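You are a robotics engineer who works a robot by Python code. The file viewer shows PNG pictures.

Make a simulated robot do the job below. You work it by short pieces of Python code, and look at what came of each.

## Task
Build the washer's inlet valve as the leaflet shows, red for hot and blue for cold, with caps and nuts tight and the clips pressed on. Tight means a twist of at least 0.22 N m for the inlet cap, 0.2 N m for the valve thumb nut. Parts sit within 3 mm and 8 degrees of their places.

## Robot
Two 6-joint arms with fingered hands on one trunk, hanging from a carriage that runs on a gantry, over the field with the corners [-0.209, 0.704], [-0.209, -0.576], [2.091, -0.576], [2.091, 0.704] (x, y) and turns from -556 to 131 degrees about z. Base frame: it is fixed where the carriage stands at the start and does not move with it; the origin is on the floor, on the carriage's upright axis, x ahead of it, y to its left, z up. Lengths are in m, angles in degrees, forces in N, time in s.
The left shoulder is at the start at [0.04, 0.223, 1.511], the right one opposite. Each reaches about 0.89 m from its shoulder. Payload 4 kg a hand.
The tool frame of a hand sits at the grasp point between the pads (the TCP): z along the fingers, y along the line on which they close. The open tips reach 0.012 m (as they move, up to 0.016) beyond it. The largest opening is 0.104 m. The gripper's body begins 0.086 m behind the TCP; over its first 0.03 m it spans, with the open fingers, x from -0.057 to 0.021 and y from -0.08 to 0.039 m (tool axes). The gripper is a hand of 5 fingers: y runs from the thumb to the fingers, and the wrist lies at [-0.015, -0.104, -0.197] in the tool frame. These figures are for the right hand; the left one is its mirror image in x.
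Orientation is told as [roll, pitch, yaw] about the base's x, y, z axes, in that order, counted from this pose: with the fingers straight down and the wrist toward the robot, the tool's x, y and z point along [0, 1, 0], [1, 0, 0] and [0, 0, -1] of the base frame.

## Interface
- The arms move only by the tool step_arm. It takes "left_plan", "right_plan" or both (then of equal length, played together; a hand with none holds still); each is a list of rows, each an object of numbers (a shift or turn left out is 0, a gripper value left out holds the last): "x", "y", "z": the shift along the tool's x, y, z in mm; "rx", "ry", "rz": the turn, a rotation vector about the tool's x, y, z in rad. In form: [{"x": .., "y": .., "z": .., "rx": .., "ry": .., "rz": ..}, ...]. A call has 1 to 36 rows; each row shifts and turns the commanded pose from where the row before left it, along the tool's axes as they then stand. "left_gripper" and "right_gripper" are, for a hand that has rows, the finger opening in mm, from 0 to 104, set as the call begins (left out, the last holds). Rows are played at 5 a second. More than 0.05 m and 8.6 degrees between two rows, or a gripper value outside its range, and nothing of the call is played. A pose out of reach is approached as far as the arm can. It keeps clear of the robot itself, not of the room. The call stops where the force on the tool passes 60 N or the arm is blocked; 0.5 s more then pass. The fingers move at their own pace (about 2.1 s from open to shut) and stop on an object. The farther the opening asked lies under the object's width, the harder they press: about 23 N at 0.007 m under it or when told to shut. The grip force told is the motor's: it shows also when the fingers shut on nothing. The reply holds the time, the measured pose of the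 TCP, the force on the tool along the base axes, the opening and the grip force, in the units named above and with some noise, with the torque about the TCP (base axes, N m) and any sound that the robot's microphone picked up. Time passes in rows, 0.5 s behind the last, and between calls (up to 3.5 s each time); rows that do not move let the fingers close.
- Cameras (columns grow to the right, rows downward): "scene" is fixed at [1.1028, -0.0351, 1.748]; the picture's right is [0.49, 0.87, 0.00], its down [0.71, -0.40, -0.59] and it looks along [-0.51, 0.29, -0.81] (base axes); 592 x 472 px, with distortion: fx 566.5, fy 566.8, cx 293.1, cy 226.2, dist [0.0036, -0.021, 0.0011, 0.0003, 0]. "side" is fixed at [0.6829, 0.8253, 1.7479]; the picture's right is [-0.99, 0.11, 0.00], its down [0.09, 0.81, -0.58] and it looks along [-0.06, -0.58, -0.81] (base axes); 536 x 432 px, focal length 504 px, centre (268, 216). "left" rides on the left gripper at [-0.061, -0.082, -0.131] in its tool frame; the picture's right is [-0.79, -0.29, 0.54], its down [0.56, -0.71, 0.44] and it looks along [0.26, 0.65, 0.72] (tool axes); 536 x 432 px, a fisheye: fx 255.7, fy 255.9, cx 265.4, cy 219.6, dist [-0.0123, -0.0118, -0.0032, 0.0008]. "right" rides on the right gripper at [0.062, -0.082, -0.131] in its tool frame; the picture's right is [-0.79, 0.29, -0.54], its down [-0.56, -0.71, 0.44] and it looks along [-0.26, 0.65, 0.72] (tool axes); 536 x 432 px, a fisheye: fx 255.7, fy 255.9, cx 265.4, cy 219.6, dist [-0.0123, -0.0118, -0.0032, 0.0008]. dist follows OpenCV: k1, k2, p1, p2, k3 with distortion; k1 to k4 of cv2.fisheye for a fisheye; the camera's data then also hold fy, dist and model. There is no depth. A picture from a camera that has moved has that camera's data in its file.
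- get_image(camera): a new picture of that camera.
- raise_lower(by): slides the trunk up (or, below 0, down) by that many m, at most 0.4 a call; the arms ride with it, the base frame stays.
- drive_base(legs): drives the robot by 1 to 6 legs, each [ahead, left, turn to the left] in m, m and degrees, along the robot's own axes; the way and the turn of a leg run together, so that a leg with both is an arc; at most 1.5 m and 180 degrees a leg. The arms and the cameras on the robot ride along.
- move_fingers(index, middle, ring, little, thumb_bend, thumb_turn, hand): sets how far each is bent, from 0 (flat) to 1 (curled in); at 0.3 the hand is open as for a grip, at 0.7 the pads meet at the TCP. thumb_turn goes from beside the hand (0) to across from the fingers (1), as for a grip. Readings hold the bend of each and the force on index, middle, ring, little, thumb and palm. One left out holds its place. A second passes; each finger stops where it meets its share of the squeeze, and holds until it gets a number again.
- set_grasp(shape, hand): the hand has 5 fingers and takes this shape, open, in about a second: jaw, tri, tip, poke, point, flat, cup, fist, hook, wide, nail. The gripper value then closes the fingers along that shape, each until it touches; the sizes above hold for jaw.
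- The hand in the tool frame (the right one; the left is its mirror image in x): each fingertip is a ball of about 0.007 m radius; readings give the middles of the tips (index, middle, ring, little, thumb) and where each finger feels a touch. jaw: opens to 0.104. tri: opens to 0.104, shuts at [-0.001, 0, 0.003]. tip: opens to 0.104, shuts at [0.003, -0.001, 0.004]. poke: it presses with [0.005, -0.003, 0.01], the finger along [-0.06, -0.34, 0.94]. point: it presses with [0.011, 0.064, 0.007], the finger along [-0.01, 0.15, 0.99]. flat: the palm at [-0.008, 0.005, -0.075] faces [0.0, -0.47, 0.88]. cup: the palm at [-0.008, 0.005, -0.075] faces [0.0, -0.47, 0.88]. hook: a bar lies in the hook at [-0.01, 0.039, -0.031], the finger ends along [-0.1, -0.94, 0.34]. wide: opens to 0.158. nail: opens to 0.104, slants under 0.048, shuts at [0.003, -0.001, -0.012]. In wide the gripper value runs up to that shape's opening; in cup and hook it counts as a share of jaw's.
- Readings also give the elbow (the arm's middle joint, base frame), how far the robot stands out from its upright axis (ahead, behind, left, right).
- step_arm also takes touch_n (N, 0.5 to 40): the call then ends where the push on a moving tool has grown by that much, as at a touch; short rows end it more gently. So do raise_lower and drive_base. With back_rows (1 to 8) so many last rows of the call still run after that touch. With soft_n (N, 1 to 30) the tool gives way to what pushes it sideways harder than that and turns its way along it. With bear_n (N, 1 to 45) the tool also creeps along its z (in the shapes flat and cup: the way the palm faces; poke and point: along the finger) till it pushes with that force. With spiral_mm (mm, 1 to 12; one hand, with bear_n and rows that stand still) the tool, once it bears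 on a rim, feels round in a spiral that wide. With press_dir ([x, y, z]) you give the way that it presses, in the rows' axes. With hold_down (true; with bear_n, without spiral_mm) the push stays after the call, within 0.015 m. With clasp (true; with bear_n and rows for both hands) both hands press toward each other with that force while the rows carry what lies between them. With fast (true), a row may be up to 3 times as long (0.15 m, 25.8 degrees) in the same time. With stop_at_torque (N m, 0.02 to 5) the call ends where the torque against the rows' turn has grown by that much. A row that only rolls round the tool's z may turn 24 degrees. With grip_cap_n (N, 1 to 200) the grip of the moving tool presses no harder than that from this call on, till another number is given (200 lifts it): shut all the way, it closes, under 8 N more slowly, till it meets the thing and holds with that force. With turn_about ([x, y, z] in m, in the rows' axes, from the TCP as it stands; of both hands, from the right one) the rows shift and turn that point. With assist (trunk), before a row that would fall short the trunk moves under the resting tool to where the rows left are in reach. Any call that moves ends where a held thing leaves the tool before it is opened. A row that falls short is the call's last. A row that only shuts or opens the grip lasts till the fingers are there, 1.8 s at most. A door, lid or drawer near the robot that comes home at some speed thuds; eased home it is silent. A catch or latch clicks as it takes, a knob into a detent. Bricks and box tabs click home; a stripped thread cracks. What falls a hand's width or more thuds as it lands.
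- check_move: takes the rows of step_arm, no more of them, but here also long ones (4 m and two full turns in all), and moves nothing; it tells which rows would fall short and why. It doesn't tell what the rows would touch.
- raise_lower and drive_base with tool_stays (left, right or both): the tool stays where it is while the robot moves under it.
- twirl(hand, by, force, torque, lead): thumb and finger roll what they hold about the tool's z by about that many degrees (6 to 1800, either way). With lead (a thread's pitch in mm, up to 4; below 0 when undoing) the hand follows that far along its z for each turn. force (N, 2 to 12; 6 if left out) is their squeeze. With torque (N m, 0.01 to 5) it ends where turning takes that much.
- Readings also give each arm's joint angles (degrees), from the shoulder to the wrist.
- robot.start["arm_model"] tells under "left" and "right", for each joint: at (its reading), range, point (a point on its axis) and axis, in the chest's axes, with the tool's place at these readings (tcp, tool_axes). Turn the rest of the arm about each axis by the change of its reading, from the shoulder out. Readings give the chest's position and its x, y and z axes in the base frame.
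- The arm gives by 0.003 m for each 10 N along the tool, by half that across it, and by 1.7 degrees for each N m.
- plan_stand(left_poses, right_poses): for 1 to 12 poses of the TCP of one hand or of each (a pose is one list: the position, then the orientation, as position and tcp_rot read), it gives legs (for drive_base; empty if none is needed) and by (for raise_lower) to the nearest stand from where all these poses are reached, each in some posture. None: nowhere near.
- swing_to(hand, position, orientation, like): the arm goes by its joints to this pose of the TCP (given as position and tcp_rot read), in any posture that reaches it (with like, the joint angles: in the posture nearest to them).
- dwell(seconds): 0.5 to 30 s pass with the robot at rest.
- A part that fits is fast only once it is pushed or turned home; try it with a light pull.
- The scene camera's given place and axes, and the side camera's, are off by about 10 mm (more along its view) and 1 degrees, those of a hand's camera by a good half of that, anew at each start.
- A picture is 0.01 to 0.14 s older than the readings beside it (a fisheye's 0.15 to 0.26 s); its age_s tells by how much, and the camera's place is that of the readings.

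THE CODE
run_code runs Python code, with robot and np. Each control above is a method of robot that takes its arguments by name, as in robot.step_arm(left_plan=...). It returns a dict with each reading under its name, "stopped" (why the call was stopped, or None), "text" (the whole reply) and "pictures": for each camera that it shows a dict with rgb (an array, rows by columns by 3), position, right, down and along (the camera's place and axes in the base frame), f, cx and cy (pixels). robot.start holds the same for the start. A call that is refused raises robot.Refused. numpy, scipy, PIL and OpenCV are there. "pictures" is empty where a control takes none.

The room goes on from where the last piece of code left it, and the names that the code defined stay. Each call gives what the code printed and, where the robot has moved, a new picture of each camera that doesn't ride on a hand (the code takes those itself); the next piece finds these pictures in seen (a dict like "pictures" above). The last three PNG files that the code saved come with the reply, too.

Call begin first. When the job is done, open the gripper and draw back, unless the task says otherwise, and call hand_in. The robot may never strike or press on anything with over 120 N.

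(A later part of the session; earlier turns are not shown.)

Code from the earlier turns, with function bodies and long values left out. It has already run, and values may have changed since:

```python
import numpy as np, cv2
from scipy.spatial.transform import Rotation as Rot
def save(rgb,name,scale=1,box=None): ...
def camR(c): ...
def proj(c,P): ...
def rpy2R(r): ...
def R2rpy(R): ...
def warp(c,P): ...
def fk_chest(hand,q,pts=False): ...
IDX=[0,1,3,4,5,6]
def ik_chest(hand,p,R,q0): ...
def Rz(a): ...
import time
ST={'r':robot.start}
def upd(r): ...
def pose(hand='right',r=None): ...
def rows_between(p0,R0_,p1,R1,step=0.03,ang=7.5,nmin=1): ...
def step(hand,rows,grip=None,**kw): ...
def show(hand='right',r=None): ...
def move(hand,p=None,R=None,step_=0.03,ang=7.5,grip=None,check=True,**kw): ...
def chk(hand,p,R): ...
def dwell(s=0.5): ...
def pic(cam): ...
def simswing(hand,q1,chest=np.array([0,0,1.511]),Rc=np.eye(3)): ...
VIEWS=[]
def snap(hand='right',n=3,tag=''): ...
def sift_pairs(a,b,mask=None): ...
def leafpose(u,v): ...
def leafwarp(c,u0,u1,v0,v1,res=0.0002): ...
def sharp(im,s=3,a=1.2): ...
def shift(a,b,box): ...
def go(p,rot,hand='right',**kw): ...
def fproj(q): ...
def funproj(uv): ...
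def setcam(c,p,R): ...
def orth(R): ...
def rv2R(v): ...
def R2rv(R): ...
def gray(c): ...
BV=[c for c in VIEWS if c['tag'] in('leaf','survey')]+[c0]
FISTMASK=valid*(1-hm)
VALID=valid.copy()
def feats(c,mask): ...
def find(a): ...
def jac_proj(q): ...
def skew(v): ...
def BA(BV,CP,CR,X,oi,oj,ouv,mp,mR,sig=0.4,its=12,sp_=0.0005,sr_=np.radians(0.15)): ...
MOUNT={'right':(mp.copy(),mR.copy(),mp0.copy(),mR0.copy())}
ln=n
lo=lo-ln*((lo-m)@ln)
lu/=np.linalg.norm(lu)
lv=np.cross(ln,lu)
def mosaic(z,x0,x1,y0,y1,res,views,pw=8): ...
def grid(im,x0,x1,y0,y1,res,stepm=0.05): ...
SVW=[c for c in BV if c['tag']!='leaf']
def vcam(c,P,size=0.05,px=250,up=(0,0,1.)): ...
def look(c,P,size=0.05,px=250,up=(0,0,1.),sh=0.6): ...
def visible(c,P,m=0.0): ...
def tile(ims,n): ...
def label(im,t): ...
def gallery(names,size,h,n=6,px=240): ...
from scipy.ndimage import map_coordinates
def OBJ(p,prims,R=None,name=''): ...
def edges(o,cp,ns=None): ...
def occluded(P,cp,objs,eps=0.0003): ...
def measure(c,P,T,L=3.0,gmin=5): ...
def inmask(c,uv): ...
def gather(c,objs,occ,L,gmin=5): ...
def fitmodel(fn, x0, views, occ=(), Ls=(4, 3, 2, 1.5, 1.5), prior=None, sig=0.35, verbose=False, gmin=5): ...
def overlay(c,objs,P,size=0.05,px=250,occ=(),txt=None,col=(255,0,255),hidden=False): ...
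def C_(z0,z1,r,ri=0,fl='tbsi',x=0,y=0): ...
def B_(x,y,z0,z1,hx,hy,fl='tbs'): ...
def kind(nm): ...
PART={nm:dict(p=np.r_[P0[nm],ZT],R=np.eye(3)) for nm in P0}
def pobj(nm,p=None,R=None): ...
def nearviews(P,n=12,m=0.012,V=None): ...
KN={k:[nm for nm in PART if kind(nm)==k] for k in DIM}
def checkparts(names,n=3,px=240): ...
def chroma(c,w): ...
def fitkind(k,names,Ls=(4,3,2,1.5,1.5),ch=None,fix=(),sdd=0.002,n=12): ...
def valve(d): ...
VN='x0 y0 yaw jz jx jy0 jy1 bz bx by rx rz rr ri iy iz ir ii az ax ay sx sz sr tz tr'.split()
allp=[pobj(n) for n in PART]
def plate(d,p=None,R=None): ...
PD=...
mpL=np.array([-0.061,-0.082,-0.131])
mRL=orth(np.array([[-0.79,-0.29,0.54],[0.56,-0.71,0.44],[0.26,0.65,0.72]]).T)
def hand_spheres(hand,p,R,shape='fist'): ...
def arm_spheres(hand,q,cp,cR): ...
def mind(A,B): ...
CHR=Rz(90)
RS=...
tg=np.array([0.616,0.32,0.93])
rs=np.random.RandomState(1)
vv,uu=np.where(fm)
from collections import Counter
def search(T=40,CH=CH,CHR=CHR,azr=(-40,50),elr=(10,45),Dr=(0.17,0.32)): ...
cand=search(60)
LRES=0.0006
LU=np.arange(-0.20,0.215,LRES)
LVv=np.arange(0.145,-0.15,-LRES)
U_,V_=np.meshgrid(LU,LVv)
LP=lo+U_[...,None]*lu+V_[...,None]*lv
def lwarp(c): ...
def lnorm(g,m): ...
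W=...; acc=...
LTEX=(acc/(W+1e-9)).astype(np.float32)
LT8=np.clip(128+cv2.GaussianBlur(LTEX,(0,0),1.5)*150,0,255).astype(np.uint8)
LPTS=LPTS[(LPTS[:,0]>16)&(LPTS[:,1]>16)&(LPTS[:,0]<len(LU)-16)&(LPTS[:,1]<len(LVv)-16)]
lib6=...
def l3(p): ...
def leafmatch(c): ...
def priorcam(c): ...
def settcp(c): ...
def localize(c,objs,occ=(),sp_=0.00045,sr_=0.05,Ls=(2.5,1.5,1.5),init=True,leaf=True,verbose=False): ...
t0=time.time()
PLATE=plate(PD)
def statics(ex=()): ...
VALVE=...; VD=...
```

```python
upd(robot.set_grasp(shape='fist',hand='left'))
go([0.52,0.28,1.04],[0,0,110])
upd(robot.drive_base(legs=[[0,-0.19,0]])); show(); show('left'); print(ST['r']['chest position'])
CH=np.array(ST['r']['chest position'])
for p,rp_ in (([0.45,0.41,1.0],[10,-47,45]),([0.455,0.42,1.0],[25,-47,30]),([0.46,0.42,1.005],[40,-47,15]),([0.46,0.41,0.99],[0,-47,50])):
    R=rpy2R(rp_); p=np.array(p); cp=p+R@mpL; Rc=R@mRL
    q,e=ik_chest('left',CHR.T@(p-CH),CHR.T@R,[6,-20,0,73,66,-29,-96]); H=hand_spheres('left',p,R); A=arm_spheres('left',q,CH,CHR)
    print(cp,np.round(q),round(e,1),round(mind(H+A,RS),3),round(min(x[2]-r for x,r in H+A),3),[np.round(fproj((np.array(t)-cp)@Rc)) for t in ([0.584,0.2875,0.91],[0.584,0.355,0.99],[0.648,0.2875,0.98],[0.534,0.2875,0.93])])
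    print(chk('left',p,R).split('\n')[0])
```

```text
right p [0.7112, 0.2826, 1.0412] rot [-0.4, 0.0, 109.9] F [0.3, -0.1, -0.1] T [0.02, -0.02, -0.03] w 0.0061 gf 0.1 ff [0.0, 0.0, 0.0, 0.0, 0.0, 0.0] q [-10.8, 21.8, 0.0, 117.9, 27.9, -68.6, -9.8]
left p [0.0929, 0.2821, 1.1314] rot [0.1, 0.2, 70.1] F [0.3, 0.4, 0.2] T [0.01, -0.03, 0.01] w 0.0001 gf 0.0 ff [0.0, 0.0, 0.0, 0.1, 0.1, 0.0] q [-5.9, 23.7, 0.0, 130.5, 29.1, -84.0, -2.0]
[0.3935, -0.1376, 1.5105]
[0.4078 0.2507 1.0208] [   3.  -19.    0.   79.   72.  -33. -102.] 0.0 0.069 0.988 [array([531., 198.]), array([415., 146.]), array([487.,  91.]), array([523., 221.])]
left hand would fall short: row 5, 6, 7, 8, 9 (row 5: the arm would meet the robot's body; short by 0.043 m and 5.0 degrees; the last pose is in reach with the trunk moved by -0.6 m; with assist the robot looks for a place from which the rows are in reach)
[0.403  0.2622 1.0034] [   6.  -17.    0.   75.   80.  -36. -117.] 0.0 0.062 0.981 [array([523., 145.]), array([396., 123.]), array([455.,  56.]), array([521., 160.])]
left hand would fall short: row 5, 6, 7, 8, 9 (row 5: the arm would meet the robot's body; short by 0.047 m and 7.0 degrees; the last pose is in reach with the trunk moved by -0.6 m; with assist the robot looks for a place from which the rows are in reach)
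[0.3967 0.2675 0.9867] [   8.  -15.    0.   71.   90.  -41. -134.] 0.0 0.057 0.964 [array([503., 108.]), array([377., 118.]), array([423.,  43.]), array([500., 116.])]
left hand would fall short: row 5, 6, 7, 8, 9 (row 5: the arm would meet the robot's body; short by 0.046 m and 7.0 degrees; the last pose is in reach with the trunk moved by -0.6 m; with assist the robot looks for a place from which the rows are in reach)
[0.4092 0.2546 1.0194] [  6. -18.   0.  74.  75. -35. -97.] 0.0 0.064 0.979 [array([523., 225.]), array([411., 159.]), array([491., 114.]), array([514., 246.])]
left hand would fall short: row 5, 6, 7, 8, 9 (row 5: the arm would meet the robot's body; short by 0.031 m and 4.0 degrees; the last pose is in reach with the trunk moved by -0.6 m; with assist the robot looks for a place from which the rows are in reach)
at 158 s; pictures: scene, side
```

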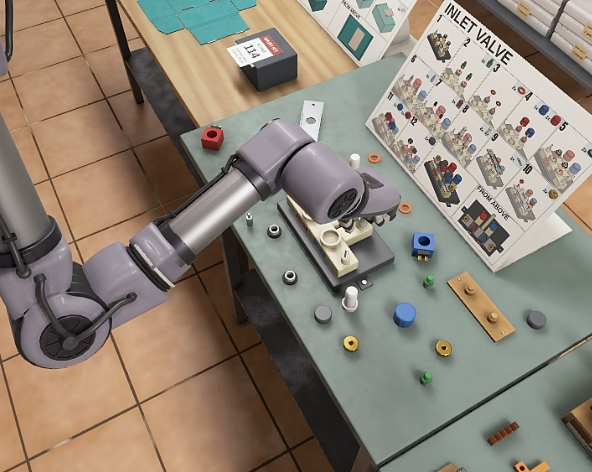

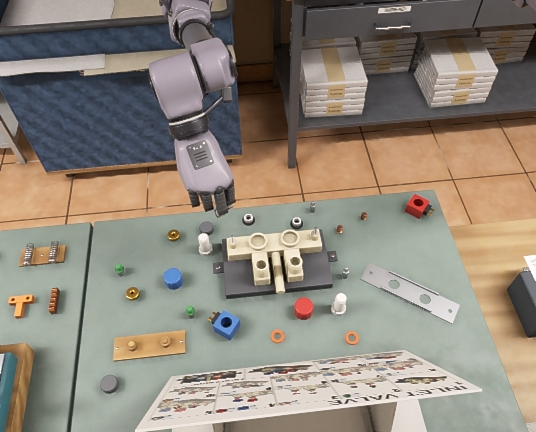

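```python
RS=[]
for p in ([0.584,0.2875,0.92],[0.584,0.355,0.94],[0.584,0.2875,0.99],[0.584,0.355,1.0]):
    for yaw in (105,130):
        R=rpy2R([0,0,yaw]); q,e=ik_chest('right',CHR.T@(np.array(p)-CH),CHR.T@R,[0,10,0,100,20,-70,-20]); 
        RS+=hand_spheres('right',np.array(p),R,'tip')+arm_spheres('right',q,CH,CHR); print(np.round(q),round(e,1))
TG=np.array([[0.584,0.2875,0.905],[0.584,0.355,0.99],[0.648,0.2875,0.98],[0.534,0.2875,0.92],[0.698,0.2875,0.93],[0.648,0.355,0.99],[0.584,0.2875,0.99]])
from scipy.ndimage import distance_transform_edt as edt
from scipy.optimize import minimize
fmL=np.pad(FISTMASK[:,::-1],200); SDF=edt(fmL)-edt(1-fmL)
def cost(x,det=False):
    q=np.zeros(7); q[IDX]=x; p,R=fk_chest('left',q); p=CH+CHR@p; R=CHR@R; cp=p+R@mpL; Rc=R@mRL
    uv=fproj((TG-cp)@Rc)+200; mg=map_coordinates(SDF,[uv[:,1],uv[:,0]],order=1,mode='nearest')
    H=hand_spheres('left',p,R); A=arm_spheres('left',q,CH,CHR); d=tg-cp; D=np.linalg.norm(d); el=np.degrees(np.arcsin(-d[2]/D)); az=np.degrees(np.arctan2(d[1],d[0]))
    low=min(x[2]-r for x,r in H+A); ym=max(x[1]+r for x,r in H); cl=mind(H+A,RS)
    if det: return dict(D=round(D,3),el=round(el),az=round(az),low=round(low,3),ym=round(ym,3),cl=round(cl,3),mg=round(mg.min()),p=p,rpy=np.round(R2rpy(R),1),q=np.round(q),cp=cp)
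    P=lambda v:max(v,0)
    return D+0.001*abs(az+5)+0.002*abs(el-20)+0.003*np.maximum(20-mg,0).max()+5*P(0.96-low)+5*P(ym-0.5)+5*P(0.035-cl)
bd=[(-30,60),(-4,60),(20,130),(-155,155),(-105,105),(-162,162)]; out=[]; t0=time.time()
seeds=[c[6][IDX] for c in cand]
while time.time()-t0<100:
    x0=np.clip(seeds[rs.randint(len(seeds))]+rs.randn(6)*5,[b[0] for b in bd],[b[1] for b in bd])
    s=minimize(cost,x0,method='Nelder-Mead',bounds=bd,options=dict(maxfev=700,initial_simplex=np.vstack([x0,x0+np.eye(6)*8]))); out.append((s.fun,s.x))
out.sort(key=lambda x:x[0])
for f,x in out[:10]: print(round(f,3),cost(x,True))
```

```text
[ -8.  -9.   0.  97.   3. -53. -20.] 0.0
[ -4.  -2.   0.  96.  24. -64. -46.] 0.0
[  3.  -8.   0.  89.   3. -56. -18.] 0.0
[  7.  -2.   0.  87.  23. -66. -44.] 0.0
[ -8. -11.   0. 109.   1. -66. -20.] 0.0
[ -5.  -2.   0. 109.  22. -76. -41.] 0.0
[  3.  -9.   0. 100.   1. -67. -18.] 0.0
[  7.  -2.   0.  98.  22. -76. -40.] 0.0
0.29 {'D': np.float64(0.285), 'el': 20, 'az': -11, 'low': np.float64(0.96), 'ym': np.float64(0.4), 'cl': np.float64(0.106), 'mg': 38, 'p': array([0.4391, 0.2282, 1.0174]), 'rpy': array([135.4,  62.5, -75.9]), 'q': array([  30.,   -4.,    0.,   20., -130.,  105., -120.]), 'cp': array([0.3533, 0.3702, 1.0273])}
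0.29 {'D': np.float64(0.284), 'el': 20, 'az': -11, 'low': np.float64(0.96), 'ym': np.float64(0.403), 'cl': np.float64(0.108), 'mg': 34, 'p': array([0.4379, 0.229 , 1.0151]), 'rpy': array([131.8,  62.7, -79.7]), 'q': array([  31.,   -4.,    0.,   20., -132.,  105., -119.]), 'cp': array([0.354 , 0.372 , 1.0272])}
0.291 {'D': np.float64(0.285), 'el': 20, 'az': -11, 'low': np.float64(0.96), 'ym': np.float64(0.401), 'cl': np.float64(0.107), 'mg': 37, 'p': array([0.4384, 0.2287, 1.0167]), 'rpy': array([134.3,  62.6, -77. ]), 'q': array([  31.,   -4.,    0.,   20., -131.,  105., -119.]), 'cp': array([0.3532, 0.3709, 1.0274])}
0.291 {'D': np.float64(0.286), 'el': 20, 'az': -11, 'low': np.float64(0.96), 'ym': np.float64(0.398), 'cl': np.float64(0.106), 'mg': 40, 'p': array([0.4393, 0.2283, 1.018 ]), 'rpy': array([136.6,  62.6, -74.2]), 'q': array([  30.,   -4.,    0.,   21., -129.,  105., -119.]), 'cp': array([0.352 , 0.3693, 1.0278])}
0.292 {'D': np.float64(0.292), 'el': 20, 'az': -5, 'low': np.float64(0.96), 'ym': np.float64(0.373), 'cl': np.float64(0.099), 'mg': 43, 'p': array([0.4429, 0.2134, 1.0168]), 'rpy': array([135.9,  63.7, -69.4]), 'q': array([  19.,   -4.,    0.,   39., -125.,  105., -112.]), 'cp': array([0.3427, 0.3453, 1.0299])}
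0.293 {'D': np.float64(0.291), 'el': 20, 'az': -7, 'low': np.float64(0.96), 'ym': np.float64(0.381), 'cl': np.float64(0.099), 'mg': 48, 'p': array([0.443 , 0.2198, 1.0189]), 'rpy': array([138.9,  63.2, -67.7]), 'q': array([  22.,   -4.,    0.,   34., -125.,  105., -115.]), 'cp': array([0.3448, 0.3534, 1.0294])}
0.293 {'D': np.float64(0.291), 'el': 20, 'az': -7, 'low': np.float64(0.96), 'ym': np.float64(0.38), 'cl': np.float64(0.1), 'mg': 45, 'p': array([0.4429, 0.2186, 1.0167]), 'rpy': array([135.6,  63.6, -70.3]), 'q': array([  21.,   -4.,    0.,   36., -126.,  105., -113.]), 'cp': array([0.3442, 0.3517, 1.0296])}
0.293 {'D': np.float64(0.293), 'el': 20, 'az': -5, 'low': np.float64(0.96), 'ym': np.float64(0.373), 'cl': np.float64(0.104), 'mg': 35, 'p': array([0.4409, 0.2133, 1.0093]), 'rpy': array([123.5,  64.5, -80.5]), 'q': array([  18.,   -4.,    0.,   43., -129.,  105., -107.]), 'cp': array([0.342 , 0.3452, 1.0303])}
0.293 {'D': np.float64(0.292), 'el': 20, 'az': -6, 'low': np.float64(0.96), 'ym': np.float64(0.375), 'cl': np.float64(0.102), 'mg': 39, 'p': array([0.4421, 0.2153, 1.0129]), 'rpy': array([128.3,  63.6, -76.1]), 'q': array([  19.,   -4.,    0.,   40., -127.,  105., -109.]), 'cp': array([0.3425, 0.3473, 1.0289])}
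0.296 {'D': np.float64(0.296), 'el': 20, 'az': -5, 'low': np.float64(0.96), 'ym': np.float64(0.372), 'cl': np.float64(0.103), 'mg': 41, 'p': array([0.4396, 0.213 , 1.0143]), 'rpy': array([132.4,  64.6, -72.2]), 'q': array([  18.,   -4.,    0.,   41., -126.,  105., -110.]), 'cp': array([0.3391, 0.3443, 1.0312])}
at 158 s; pictures: none, as the robot has not moved
```

```python
def cost(x,det=False):
    q=np.zeros(7); q[IDX]=x; p,R=fk_chest('left',q); p=CH+CHR@p; R=CHR@R; cp=p+R@mpL; Rc=R@mRL
    uv=fproj((TG-cp)@Rc)+200; mg=map_coordinates(SDF,[uv[:,1],uv[:,0]],order=1,mode='nearest')
    H=hand_spheres('left',p,R); A=arm_spheres('left',q,CH,CHR); d=tg-cp; D=np.linalg.norm(d); el=np.degrees(np.arcsin(-d[2]/D)); az=np.degrees(np.arctan2(d[1],d[0]))
    low=min(x[2]-r for x,r in H+A); ym=max(x[1]+r for x,r in H); cl=mind(H+A,RS)
    if det: return dict(D=round(D,3),el=round(el),az=round(az),low=round(low,3),ym=round(ym,3),cl=round(cl,3),mg=round(mg.min()),p=p,rpy=np.round(R2rpy(R),1),q=np.round(q),cp=cp)
    P=lambda v:max(v,0)
    return D+0.0003*abs(az)+0.001*abs(el-22)+0.003*np.maximum(25-mg,0).max()+5*P(0.985-low)+5*P(ym-0.5)+5*P(0.04-cl)
bd=[(-30,60),(-5,60),(30,130),(-155,155),(-105,105),(-162,162)]; res_=[]
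for x0 in ([22,-4,34,-125,105,-115],[6,-4,73,66,-29,-96],[10,-4,65,94,-39,-145],[10,-4,62,67,-95,95],[31,-4,37,48,-104,119],[16,-4,63,86,-76,-149],[20,-4,40,-89,36,62]):
    x0=np.array(x0,float)
    for k in range(2):
        s=minimize(cost,x0,method='Nelder-Mead',bounds=bd,options=dict(maxfev=900,initial_simplex=np.vstack([x0,x0+np.diag(np.where(x0>50,-8,8))]))); x0=s.x
    res_.append(s.x); d=cost(s.x,True); print(round(s.fun,3),d); print('   ',chk('left',d['p'],d['rpy']).split('\n')[0][:330])
```

```text
0.297 {'D': np.float64(0.293), 'el': 22, 'az': -14, 'low': np.float64(0.985), 'ym': np.float64(0.414), 'cl': np.float64(0.085), 'mg': 71, 'p': array([0.455 , 0.2554, 1.0359]), 'rpy': array([121.1,  57.2, -80.9]), 'q': array([  28.,   -5.,    0.,   30., -126.,  105., -102.]), 'cp': array([0.3524, 0.3859, 1.0398])}
    left hand would fall short: row 5, 6, 7, 8, 9, 10, 11, 12, 13, 14, 15, 16, 17, 18, 19 (row 5: joint 5 at its end (1 is at the shoulder); short by 0.006 m and 3.0 degrees; another posture of the arm reaches the last pose; with assist the robot looks for a place from which the rows are in reach)
0.304 {'D': np.float64(0.297), 'el': 15, 'az': 1, 'low': np.float64(0.985), 'ym': np.float64(0.467), 'cl': np.float64(0.078), 'mg': 25, 'p': array([0.4556, 0.4215, 1.0312]), 'rpy': array([ 22.5, -59.9,   0.1]), 'q': array([  32.,   -5.,    0.,   35.,  103.,  -73., -128.]), 'cp': array([0.3301, 0.3149, 1.0092])}
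    every row is in reach
0.302 {'D': np.float64(0.299), 'el': 19, 'az': 1, 'low': np.float64(0.985), 'ym': np.float64(0.475), 'cl': np.float64(0.079), 'mg': 25, 'p': array([0.4581, 0.4224, 1.0341]), 'rpy': array([ -4.8, -61.6,  23.9]), 'q': array([  34.,   -5.,    0.,   32.,  104.,  -72., -117.]), 'cp': array([0.3335, 0.3127, 1.0264])}
    every row is in reach
0.307 {'D': np.float64(0.3), 'el': 16, 'az': -1, 'low': np.float64(0.985), 'ym': np.float64(0.349), 'cl': np.float64(0.077), 'mg': 25, 'p': array([0.4405, 0.2767, 1.1225]), 'rpy': array([124.6,   8.2, -59.1]), 'q': array([  12.,   -5.,    0.,   68.,  105., -105.,  146.]), 'cp': array([0.3268, 0.3239, 1.0109])}
    left hand would fall short: row 15, 16, 17, 18, 19, 20, 21 (row 15: joint 6 at its end (1 is at the shoulder); short by 0.016 m and 7.0 degrees; another posture of the arm reaches the last pose; with assist the robot looks for a place from which the rows are in reach)
0.306 {'D': np.float64(0.298), 'el': 16, 'az': -4, 'low': np.float64(0.985), 'ym': np.float64(0.366), 'cl': np.float64(0.075), 'mg': 25, 'p': array([0.4444, 0.3019, 1.1246]), 'rpy': array([119.7,   2.9, -62.2]), 'q': array([  17.,   -5.,    0.,   63.,  105., -105.,  153.]), 'cp': array([0.3295, 0.3408, 1.011 ])}
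    left hand would fall short: row 15, 16, 17, 18, 19, 20 (row 15: joint 6 at its end (1 is at the shoulder); short by 0.003 m and 2.0 degrees; another posture of the arm reaches the last pose; with assist the robot looks for a place from which the rows are in reach)
0.302 {'D': np.float64(0.299), 'el': 19, 'az': 1, 'low': np.float64(0.985), 'ym': np.float64(0.48), 'cl': np.float64(0.081), 'mg': 25, 'p': array([0.457 , 0.4263, 1.0293]), 'rpy': array([ -8.9, -60. ,  28.1]), 'q': array([  35.,   -5.,    0.,   30.,  104.,  -70., -115.]), 'cp': array([0.3337, 0.3149, 1.0276])}
    every row is in reach
0.321 {'D': np.float64(0.321), 'el': 22, 'az': 0, 'low': np.float64(0.985), 'ym': np.float64(0.5), 'cl': np.float64(0.131), 'mg': 31, 'p': array([0.3981, 0.4469, 0.9801]), 'rpy': array([ -3. , -32. ,  36.9]), 'q': array([ 23.,  -5.,   0.,  39., -99.,  47.,  74.]), 'cp': array([0.3182, 0.3192, 1.0503])}
    every row is in reach
at 158 s; pictures: scene, side
```

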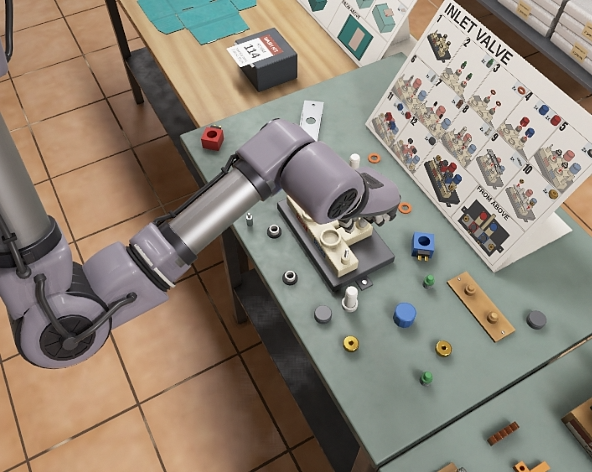

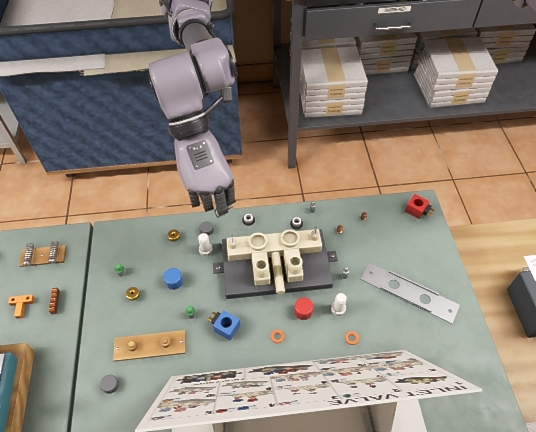

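```python
LOBS=(np.array([0.458,0.420,1.034]),rpy2R([-4.8,-61.6,23.9]))
go(LOBS[0],LOBS[1],hand='left'); show('left')
for dx in (0.02,0.04,0.06): print(dx,chk('left',LOBS[0]+[dx,0,0],LOBS[1]).split('\n')[0][:200])
go([0.616,0.33,1.0],[0,0,120]); show()
cl=snap('left',tag='L'); save(cl['rgb'],'l.png',2)
```

```text
left p [0.4585, 0.4217, 1.0323] rot [-4.6, -61.5, 23.7] F [-0.6, -0.5, -0.8] T [-0.02, 0.0, -0.04] w 0.0001 gf 0.1 ff [0.1, 0.1, 0.0, 0.0, 0.0, 0.0] q [35.1, -5.1, 0.0, 29.0, 104.7, -72.0, -118.4]
0.02 every row is in reach
0.04 every row is in reach
0.06 left hand would fall short: row 2 (row 2: the arm is stretched; short by 0.011 m and 0.0 degrees; the last pose is in reach with the trunk moved by -0.05 m; with assist the robot looks for a place fro
right p [0.6146, 0.3286, 1.0007] rot [-0.3, 0.1, 120.2] F [-0.8, -0.2, 0.0] T [-0.04, 0.03, 0.01] w 0.0061 gf 0.2 ff [0.1, 0.0, 0.0, 0.1, 0.1, 0.0] q [0.2, 0.8, 0.0, 104.8, 18.9, -72.6, -30.2]
at 164 s; pictures: scene, side, l.png
```

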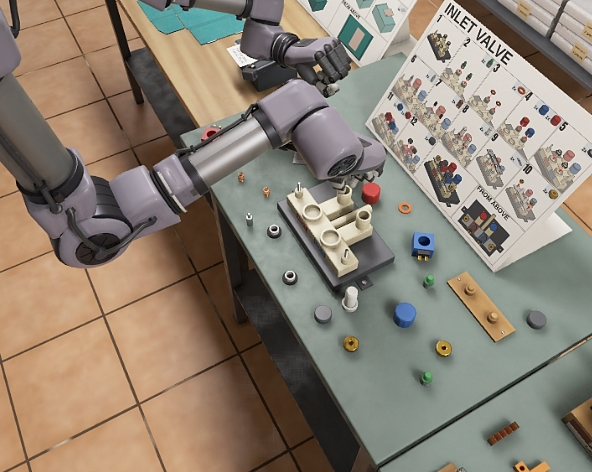

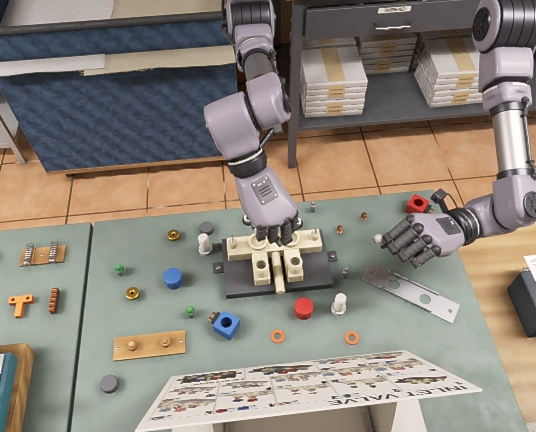

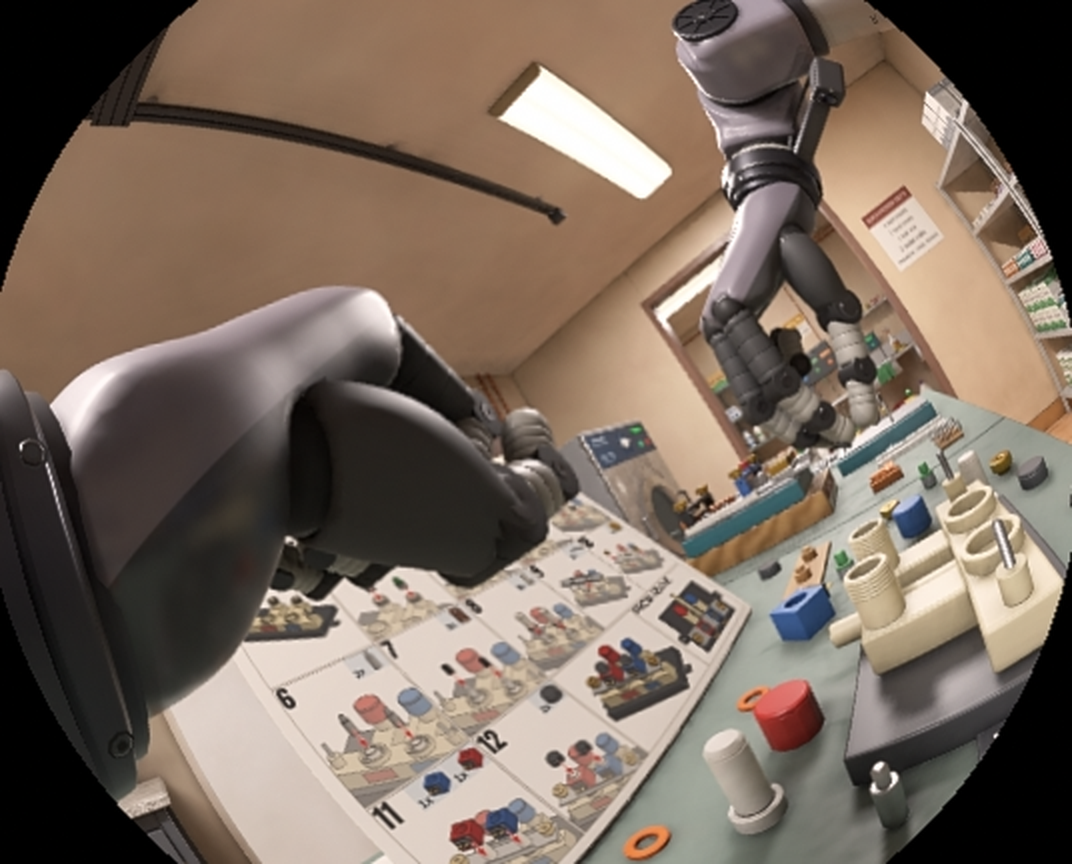

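```python
LMASK=np.ascontiguousarray(FISTMASK[:,::-1]); 
vl=cv2.erode((gray(cl)>8).astype(np.uint8),np.ones((7,7),np.uint8),borderValue=0)
hmL=np.zeros_like(vl); cv2.fillPoly(hmL,[np.array([(0,170),(30,170),(180,135),(205,150),(250,195),(280,198),(298,245),(270,285),(240,300),(140,310),(85,370),(80,432),(0,432)])],1)
VALIDL=cv2.erode(cv2.morphologyEx((gray(cl)>8).astype(np.uint8),cv2.MORPH_CLOSE,np.ones((21,21),np.uint8)),np.ones((7,7),np.uint8),borderValue=0); LMASK=VALIDL*(1-hmL)
LV=[]
def lsnap(tag='L',n=3):
    c=snap('left',n,tag); c['raw']=(c['position'].copy(),camR(c).copy()); c['mask']=LMASK; return c
cl['raw']=(cl['position'].copy(),camR(cl).copy()); cl['mask']=LMASK; LV.append(cl)
cp=LOBS[0]+LOBS[1]@mpL
for dcp,dyaw in (([0.0,0.0,0.03],-15),([0.02,-0.01,0.0],-5),([0.04,0,0.0],-8)):
    R=Rz(dyaw)@LOBS[1]; p=cp+dcp-R@mpL
    if go(p,R,hand='left') is not None: LV.append(lsnap()); show('left'); LO2=(p,R)
a0=np.mean([c['tR'].T@(c['raw'][0]-c['tp']) for c in LV],0); b0=orth(np.mean([c['tR'].T@c['raw'][1] for c in LV],0)); print(a0)
a0=np.array([-0.0615,-0.082,-0.131])
MOUNT['left']=(a0,b0,a0,b0)
for c in LV:
    localize(c,statics(),(),sp_=0.005,sr_=0.6,Ls=(8,6,4,3,2,1.5,1.5),verbose=True)
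save(tile([overlay(c,statics(),[0.60,0.33,0.91],0.2,600) for c in LV[-2:]],2),'a.png'); save(LV[-1]['rgb'],'l.png',1.5)
```

```text
left p [0.4805, 0.3836, 1.0665] rot [-4.8, -61.8, 9.1] F [0.2, 0.3, 0.0] T [0.0, -0.01, -0.02] w 0.0001 gf 0.1 ff [0.0, 0.0, 0.0, 0.0, 0.0, 0.0] q [32.7, -7.4, 0.0, 40.8, 95.2, -82.3, -105.5]
left p [0.4865, 0.3978, 1.0347] rot [-4.7, -61.5, 18.9] F [0.6, -0.2, 0.0] T [0.0, -0.02, 0.0] w 0.0001 gf 0.0 ff [0.1, 0.1, 0.0, 0.0, 0.1, 0.1] q [32.8, -7.5, 0.0, 33.6, 100.2, -74.1, -115.0]
SKIP [0.5121 0.4016 1.034 ] [ -4.8 -61.6  15.9] left hand would fall short: row 1 (row 1: the arm is stretched; short by 0.018 m and 2.0 degrees; the last pose is in reach with the trunk moved by -0.1 m; with assist the robot looks for a place from
[-0.0607 -0.0831 -0.1309]
{'nl': 145, 'ne': 2258, 'med': 0.24139509602888426, 'dp': array([-0.47,  0.24, -1.67]), 'dr': array([-0.18,  0.04,  0.07]), 'sd': array([0.08, 0.11, 0.1 ])}
{'nl': 160, 'ne': 2480, 'med': 0.23611943700806715, 'dp': array([-0.25,  0.55, -2.26]), 'dr': array([-0.24, -0.01,  0.05]), 'sd': array([0.09, 0.12, 0.11])}
{'nl': 141, 'ne': 2304, 'med': 0.2464915856543237, 'dp': array([-1.05,  0.77, -1.23]), 'dr': array([-0.16,  0.05, -0.  ]), 'sd': array([0.08, 0.1 , 0.1 ])}
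at 166 s; pictures: scene, side, a.png, l.png
```

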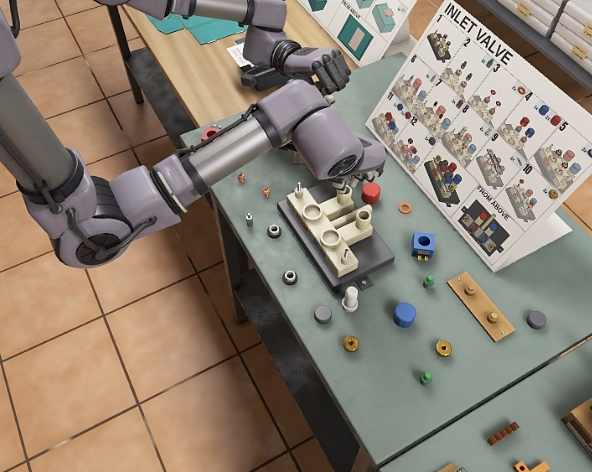

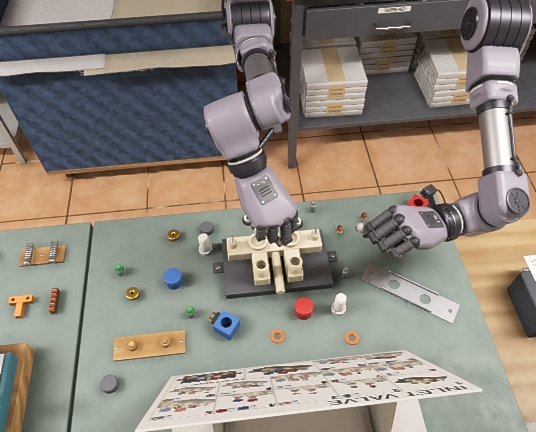

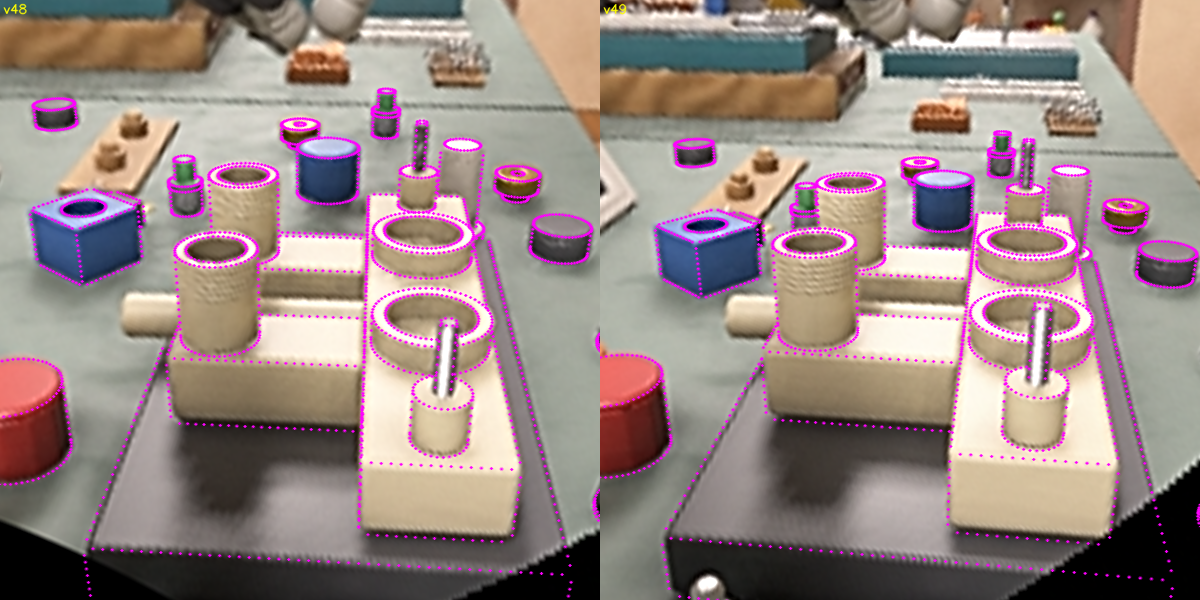

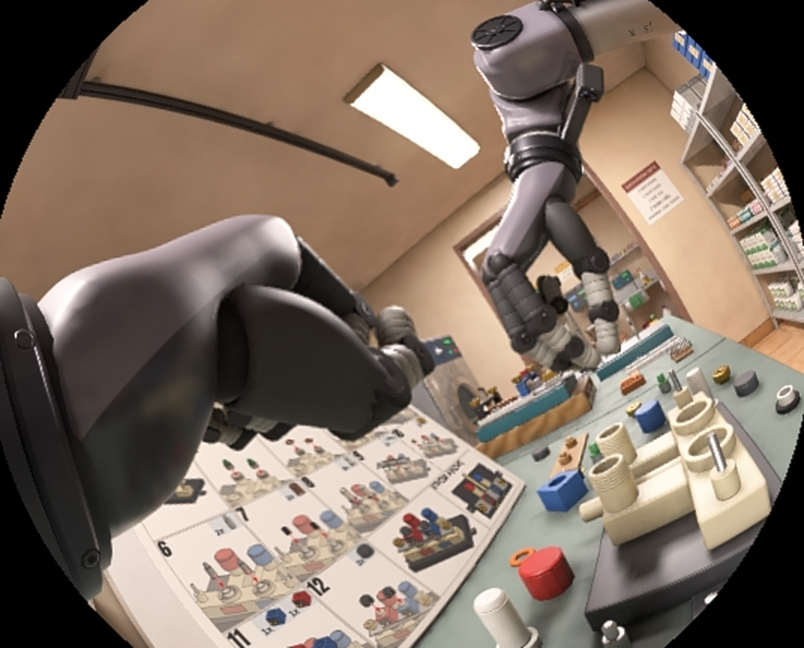

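```python
aL=np.mean([c['tR'].T@(c['position']-c['tp']) for c in LV],0); bL=orth(np.mean([c['tR'].T@camR(c) for c in LV],0)); MOUNT['left']=(aL,bL,a0,b0); print(aL)
HM=np.zeros_like(VALID); cv2.fillPoly(HM,[np.array([(262,245),(272,200),(300,165),(330,145),(380,145),(500,200),(536,190),(536,432),(440,432),(435,385),(385,345),(370,320),(320,365),(240,362),(232,320),(262,280)])],1)
def rmask(tips):
    m=HM.copy(); a,b=MOUNT['right'][:2]
    for k,root in ((0,(305,175)),(1,(330,215)),(4,(265,325))):
        q=(tips[k]-a)@b; u=fproj(q); r=int(255*0.0095/np.linalg.norm(q))
        cv2.line(m,(int(u[0]),int(u[1])),root,1,2*r+4)
    return VALID*(1-m)
def rsnap(tag='R',n=3,loc=True,ex=(),occ=(),verbose=False):
    c=snap('right',n,tag); c['raw']=(c['position'].copy(),camR(c).copy()); c['mask']=rmask(c['tips'])
    if loc: localize(c,statics(ex),occ,verbose=verbose)
    return c
go([0.60,0.33,0.985],[0,0,100])
c=rsnap(verbose=True); p_=c['p']; pr_=c['tp']
for d in ([0,0,0],[1,0,0],[0,1,0],[-1,0,0],[0,-1,0],[0.4,0,0],[0,0.4,0],[0,0,2],[0,0,2],[0,0,2],[0,0,-6],[10,0,0],[-10,0,0]):
    step('right',[dict(x=d[0],y=d[1],z=d[2])]); c=rsnap()
    print(d,'vision',np.round(c['R'].T@(c['p']-p_)*1000,2),'reading',np.round(c['R'].T@(c['tp']-pr_)*1000,1),'read-vis',np.round((c['tp']-c['p'])*1000,1),np.round(R2rpy(c['R']),2)); p_=c['p']; pr_=c['tp']
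save(c['rgb']*(0.4+0.6*c['mask'][...,None]),'r.png',1.5)
```

```text
[-0.0604 -0.0842 -0.1306]
{'nl': 122, 'ne': 2054, 'med': 0.18689977742963723, 'dp': array([-0.06, -0.25, -0.01]), 'dr': array([0.03, 0.05, 0.05]), 'sd': array([0.08, 0.07, 0.09])}
[0, 0, 0] vision [ 0.72  0.05 -0.26] reading [ 1.4  1.5 -0.1] read-vis [-0.9  1.1 -0.3] [  0.27  -0.03 100.02]
[1, 0, 0] vision [ 1.3  -0.12  0.03] reading [-0.1 -1.  -0.5] read-vis [0.6 0.5 0.2] [  0.27  -0.04 100.03]
[0, 1, 0] vision [-0.62  0.83  0.01] reading [0.3 0.6 0.3] read-vis [-0.2  0.  -0. ] [  0.26  -0.05 100.02]
[-1, 0, 0] vision [-0.83 -0.71  0.05] reading [-1.4 -1.   0.1] read-vis [ 0.3 -0.1 -0.1] [  0.26  -0.04 100.03]
[0, -1, 0] vision [-0.09 -1.5  -0.01] reading [ 0.6 -1.6  0.1] read-vis [-0.3 -0.3 -0.2] [  0.26  -0.03 100.02]
[0.4, 0, 0] vision [-0.03  0.12 -0.05] reading [-0.   0.1 -0.1] read-vis [-0.3 -0.4 -0.2] [  0.26  -0.04 100.02]
[0, 0.4, 0] vision [-0.68  0.81  0.05] reading [-0.8  1.  -0.7] read-vis [-0.3 -0.2  0.6] [  0.26  -0.05 100.02]
[0, 0, 2] vision [0.76 0.68 1.98] reading [0.4 1.  2.4] read-vis [0.  0.2 0.2] [  0.26  -0.05 100.02]
[0, 0, 2] vision [ 0.71 -0.86  3.12] reading [ 1.6 -1.7  3.3] read-vis [-0.7 -0.9 -0. ] [  0.25  -0.05 100.02]
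[0, 0, 2] vision [-0.72  0.84  0.97] reading [-1.6  2.   1.9] read-vis [-0.1  0.4 -0.9] [  0.26  -0.06 100.03]
[0, 0, -6] vision [-0.7  -0.94 -5.76] reading [-1.1 -0.9 -6.7] read-vis [0.3 0.5 0. ] [  0.26  -0.04 100.02]
[10, 0, 0] vision [10.3   1.19 -1.6 ] reading [11.2  0.  -1.3] read-vis [-0.3 -0.8 -0.2] [  0.27  -0.04 100.03]
[-10, 0, 0] vision [-9.99 -0.89  1.84] reading [-9.9 -0.1  1. ] read-vis [-0.5 -0.   0.6] [  0.25  -0.05 100.02]
at 181 s; pictures: scene, side, r.png
```

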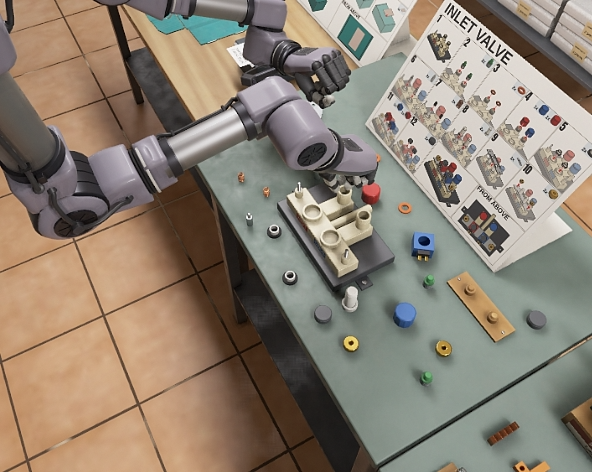

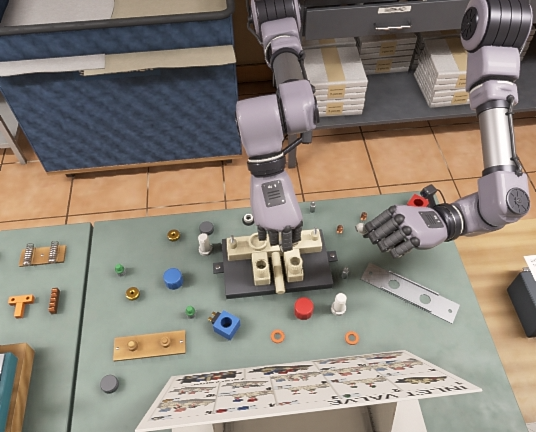

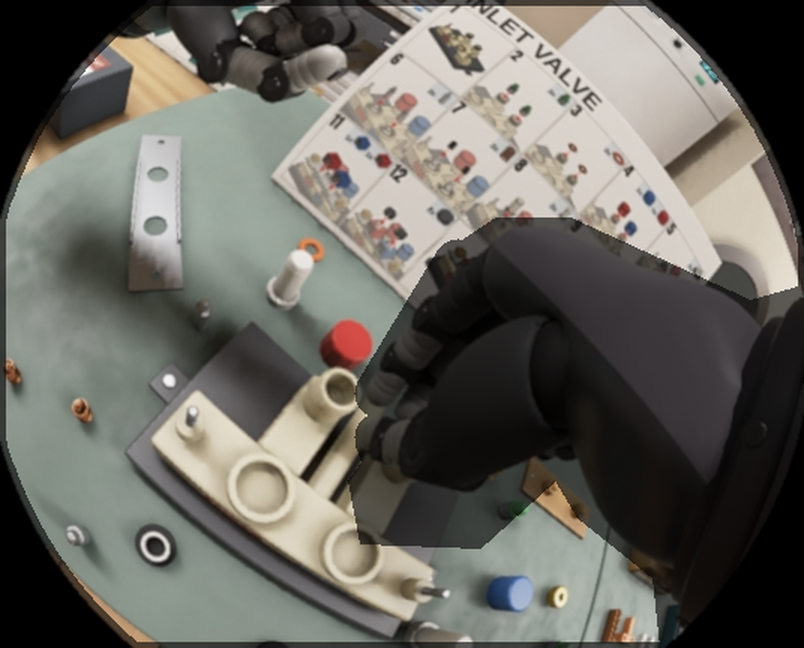

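```python
def rel(tag):
    global p_
    c=rsnap(); print(tag,'vision d',np.round((c['p']-p_)*1000,2),np.round(R2rpy(c['R']),2),'chest',ST['r']['chest position']); p_=c['p']; return c
def trunk(by,**kw): return upd(robot.raise_lower(by=float(by),**kw))
for by in (-0.005,-0.002,-0.0005,0.0075): trunk(by); rel('trunk %g'%by)
trunk(-0.01,touch_n=3); rel('trunk touch -10'); trunk(0.01); rel('trunk +10')
for i in range(3): step('right',[dict(x=0)]); rel('zero')
for g in (20,10,25): step('right',[dict(x=0)]*2,grip=g); rel('grip')
for i in range(4): step('right',[dict(z=1)]*3,touch_n=3); rel('z3 touch')
for i in range(3): step('right',[dict(z=-0.1)]); rel('z-0.1')
```

```text
trunk -0.005 vision d [-0.07  0.25 -4.85] [  0.26  -0.07 100.02] chest [0.3937, -0.1379, 1.5067]
trunk -0.002 vision d [ 0.05  0.01 -1.7 ] [  0.26  -0.05 100.03] chest [0.3942, -0.1366, 1.5037]
trunk -0.0005 vision d [-0.01 -0.23 -0.26] [  0.27  -0.06 100.03] chest [0.3945, -0.1381, 1.503]
trunk 0.0075 vision d [ 0.14 -0.23  7.23] [  0.25  -0.06 100.02] chest [0.3935, -0.1376, 1.5094]
trunk touch -10 vision d [ -0.18   0.56 -10.05] [  0.27  -0.06 100.03] chest [0.3938, -0.138, 1.5003]
trunk +10 vision d [ 0.09 -0.49  9.77] [  0.25  -0.04 100.02] chest [0.3946, -0.1374, 1.5111]
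zero vision d [-0.02  0.1   0.09] [  0.26  -0.05 100.02] chest [0.3946, -0.1374, 1.5111]
zero vision d [ 0.02 -0.02 -0.01] [  0.26  -0.05 100.02] chest [0.3946, -0.1374, 1.5111]
zero vision d [0. 0. 0.] [  0.26  -0.05 100.02] chest [0.3946, -0.1374, 1.5111]
grip vision d [-0.01  0.    0.02] [  0.26  -0.05 100.02] chest [0.3946, -0.1374, 1.5111]
grip vision d [-0.    0.01 -0.  ] [  0.26  -0.05 100.02] chest [0.3946, -0.1374, 1.5111]
grip vision d [ 0.   -0.01 -0.01] [  0.26  -0.05 100.02] chest [0.3946, -0.1374, 1.5111]
z3 touch vision d [ 1.07 -0.61 -2.17] [  0.25  -0.05 100.02] chest [0.3946, -0.1374, 1.5111]
z3 touch vision d [-0.85  0.7  -3.24] [  0.25  -0.06 100.02] chest [0.3946, -0.1374, 1.5111]
z3 touch vision d [ 0.04 -0.08 -2.95] [  0.25  -0.05 100.03] chest [0.3946, -0.1374, 1.5111]
z3 touch vision d [-0.07  0.08 -3.14] [  0.25  -0.04 100.02] chest [0.3946, -0.1374, 1.5111]
z-0.1 vision d [-0.04  0.02  0.04] [  0.26  -0.05 100.02] chest [0.3946, -0.1374, 1.5111]
z-0.1 vision d [-0.02 -0.   -0.01] [  0.26  -0.05 100.02] chest [0.3946, -0.1374, 1.5111]
z-0.1 vision d [ 0.03 -0.01 -0.  ] [  0.26  -0.05 100.02] chest [0.3946, -0.1374, 1.5111]
at 204 s; pictures: scene, side
```

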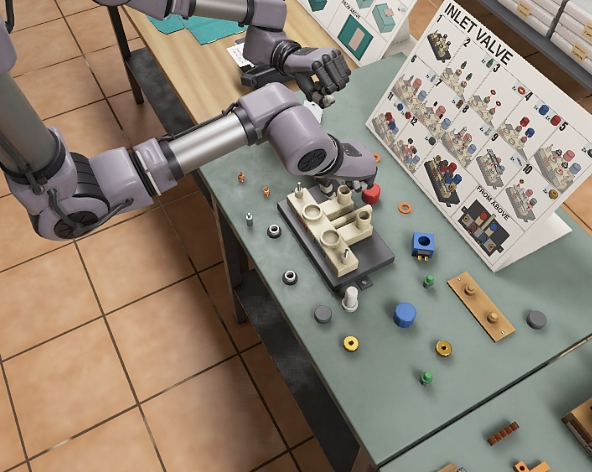

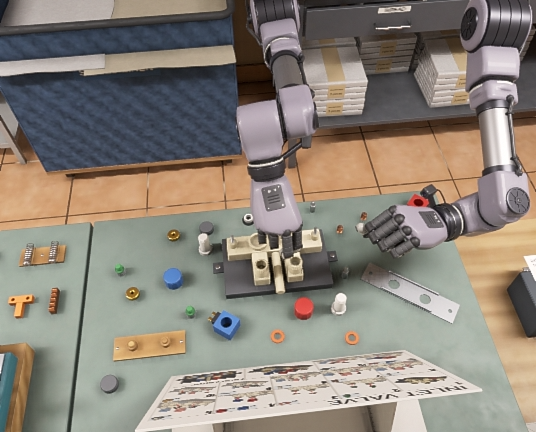

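```python
def lsnap(tag='L',n=3,loc=True,ex=(),occ=(),verbose=False):
    c=pic('left'); cs=[c]+[pic('left') for i in range(n-1)]; r=ST['r']
    c=dict(cs[-1]); c['rgb']=np.mean([x['rgb'].astype(np.float32) for x in cs],0); c['tp'],c['tR']=pose('left'); c['hand']='left'; c['tag']=tag; c['i']=len(VIEWS); VIEWS.append(c)
    c['raw']=(c['position'].copy(),camR(c).copy()); c['mask']=LMASK
    if loc: localize(c,statics(ex),occ,sp_=0.0006,sr_=0.07,verbose=verbose)
    return c
go([0.60,0.31,0.99],[0,0,90])
ims=[]
for shp,w in (('tri',12),('tri',35),('tri',50),('tip',12),('nail',36),('nail',26)):
    if ST['r']['right_shape']!=shp: upd(robot.set_grasp(shape=shp,hand='right'))
    step('right',[dict(x=0)]*3,grip=w); c=rsnap(); l=lsnap()
    # tool y-z plane through x=+4mm
    Y,Z=np.meshgrid(np.arange(0.07,-0.06,-0.00026),np.arange(-0.09,0.02,0.00026))
    im=warp(l,c['p']+np.stack([Y*0+0.004,Y,Z],-1)@c['R'].T); im=np.ascontiguousarray(im)
    for y in np.arange(-0.05,0.07,0.01):
        for z in np.arange(-0.08,0.02,0.01): cv2.circle(im,(int((0.07-y)/0.00026),int((z+0.09)/0.00026)),3 if abs(y)+abs(z)<1e-6 else 1,(255,255,0),-1)
    for t in c['tips'][[0,4]]: cv2.circle(im,(int((0.07-t[1])/0.00026),int((t[2]+0.09)/0.00026)),27,(255,0,255),1)
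    ims.append(label(im,shp+str(w)))
save(tile(ims,3),'a.png')
```

```text
SKIP [0.6, 0.31, 0.99] [0, 0, 90] right hand would fall short: row 2 (row 2: the arm would meet the robot's body; short by 0.006 m and 2.0 degrees; the last pose is in reach with the trunk moved by -0.2 m; with assist the robot looks
at 219 s; pictures: scene, side, a.png
```

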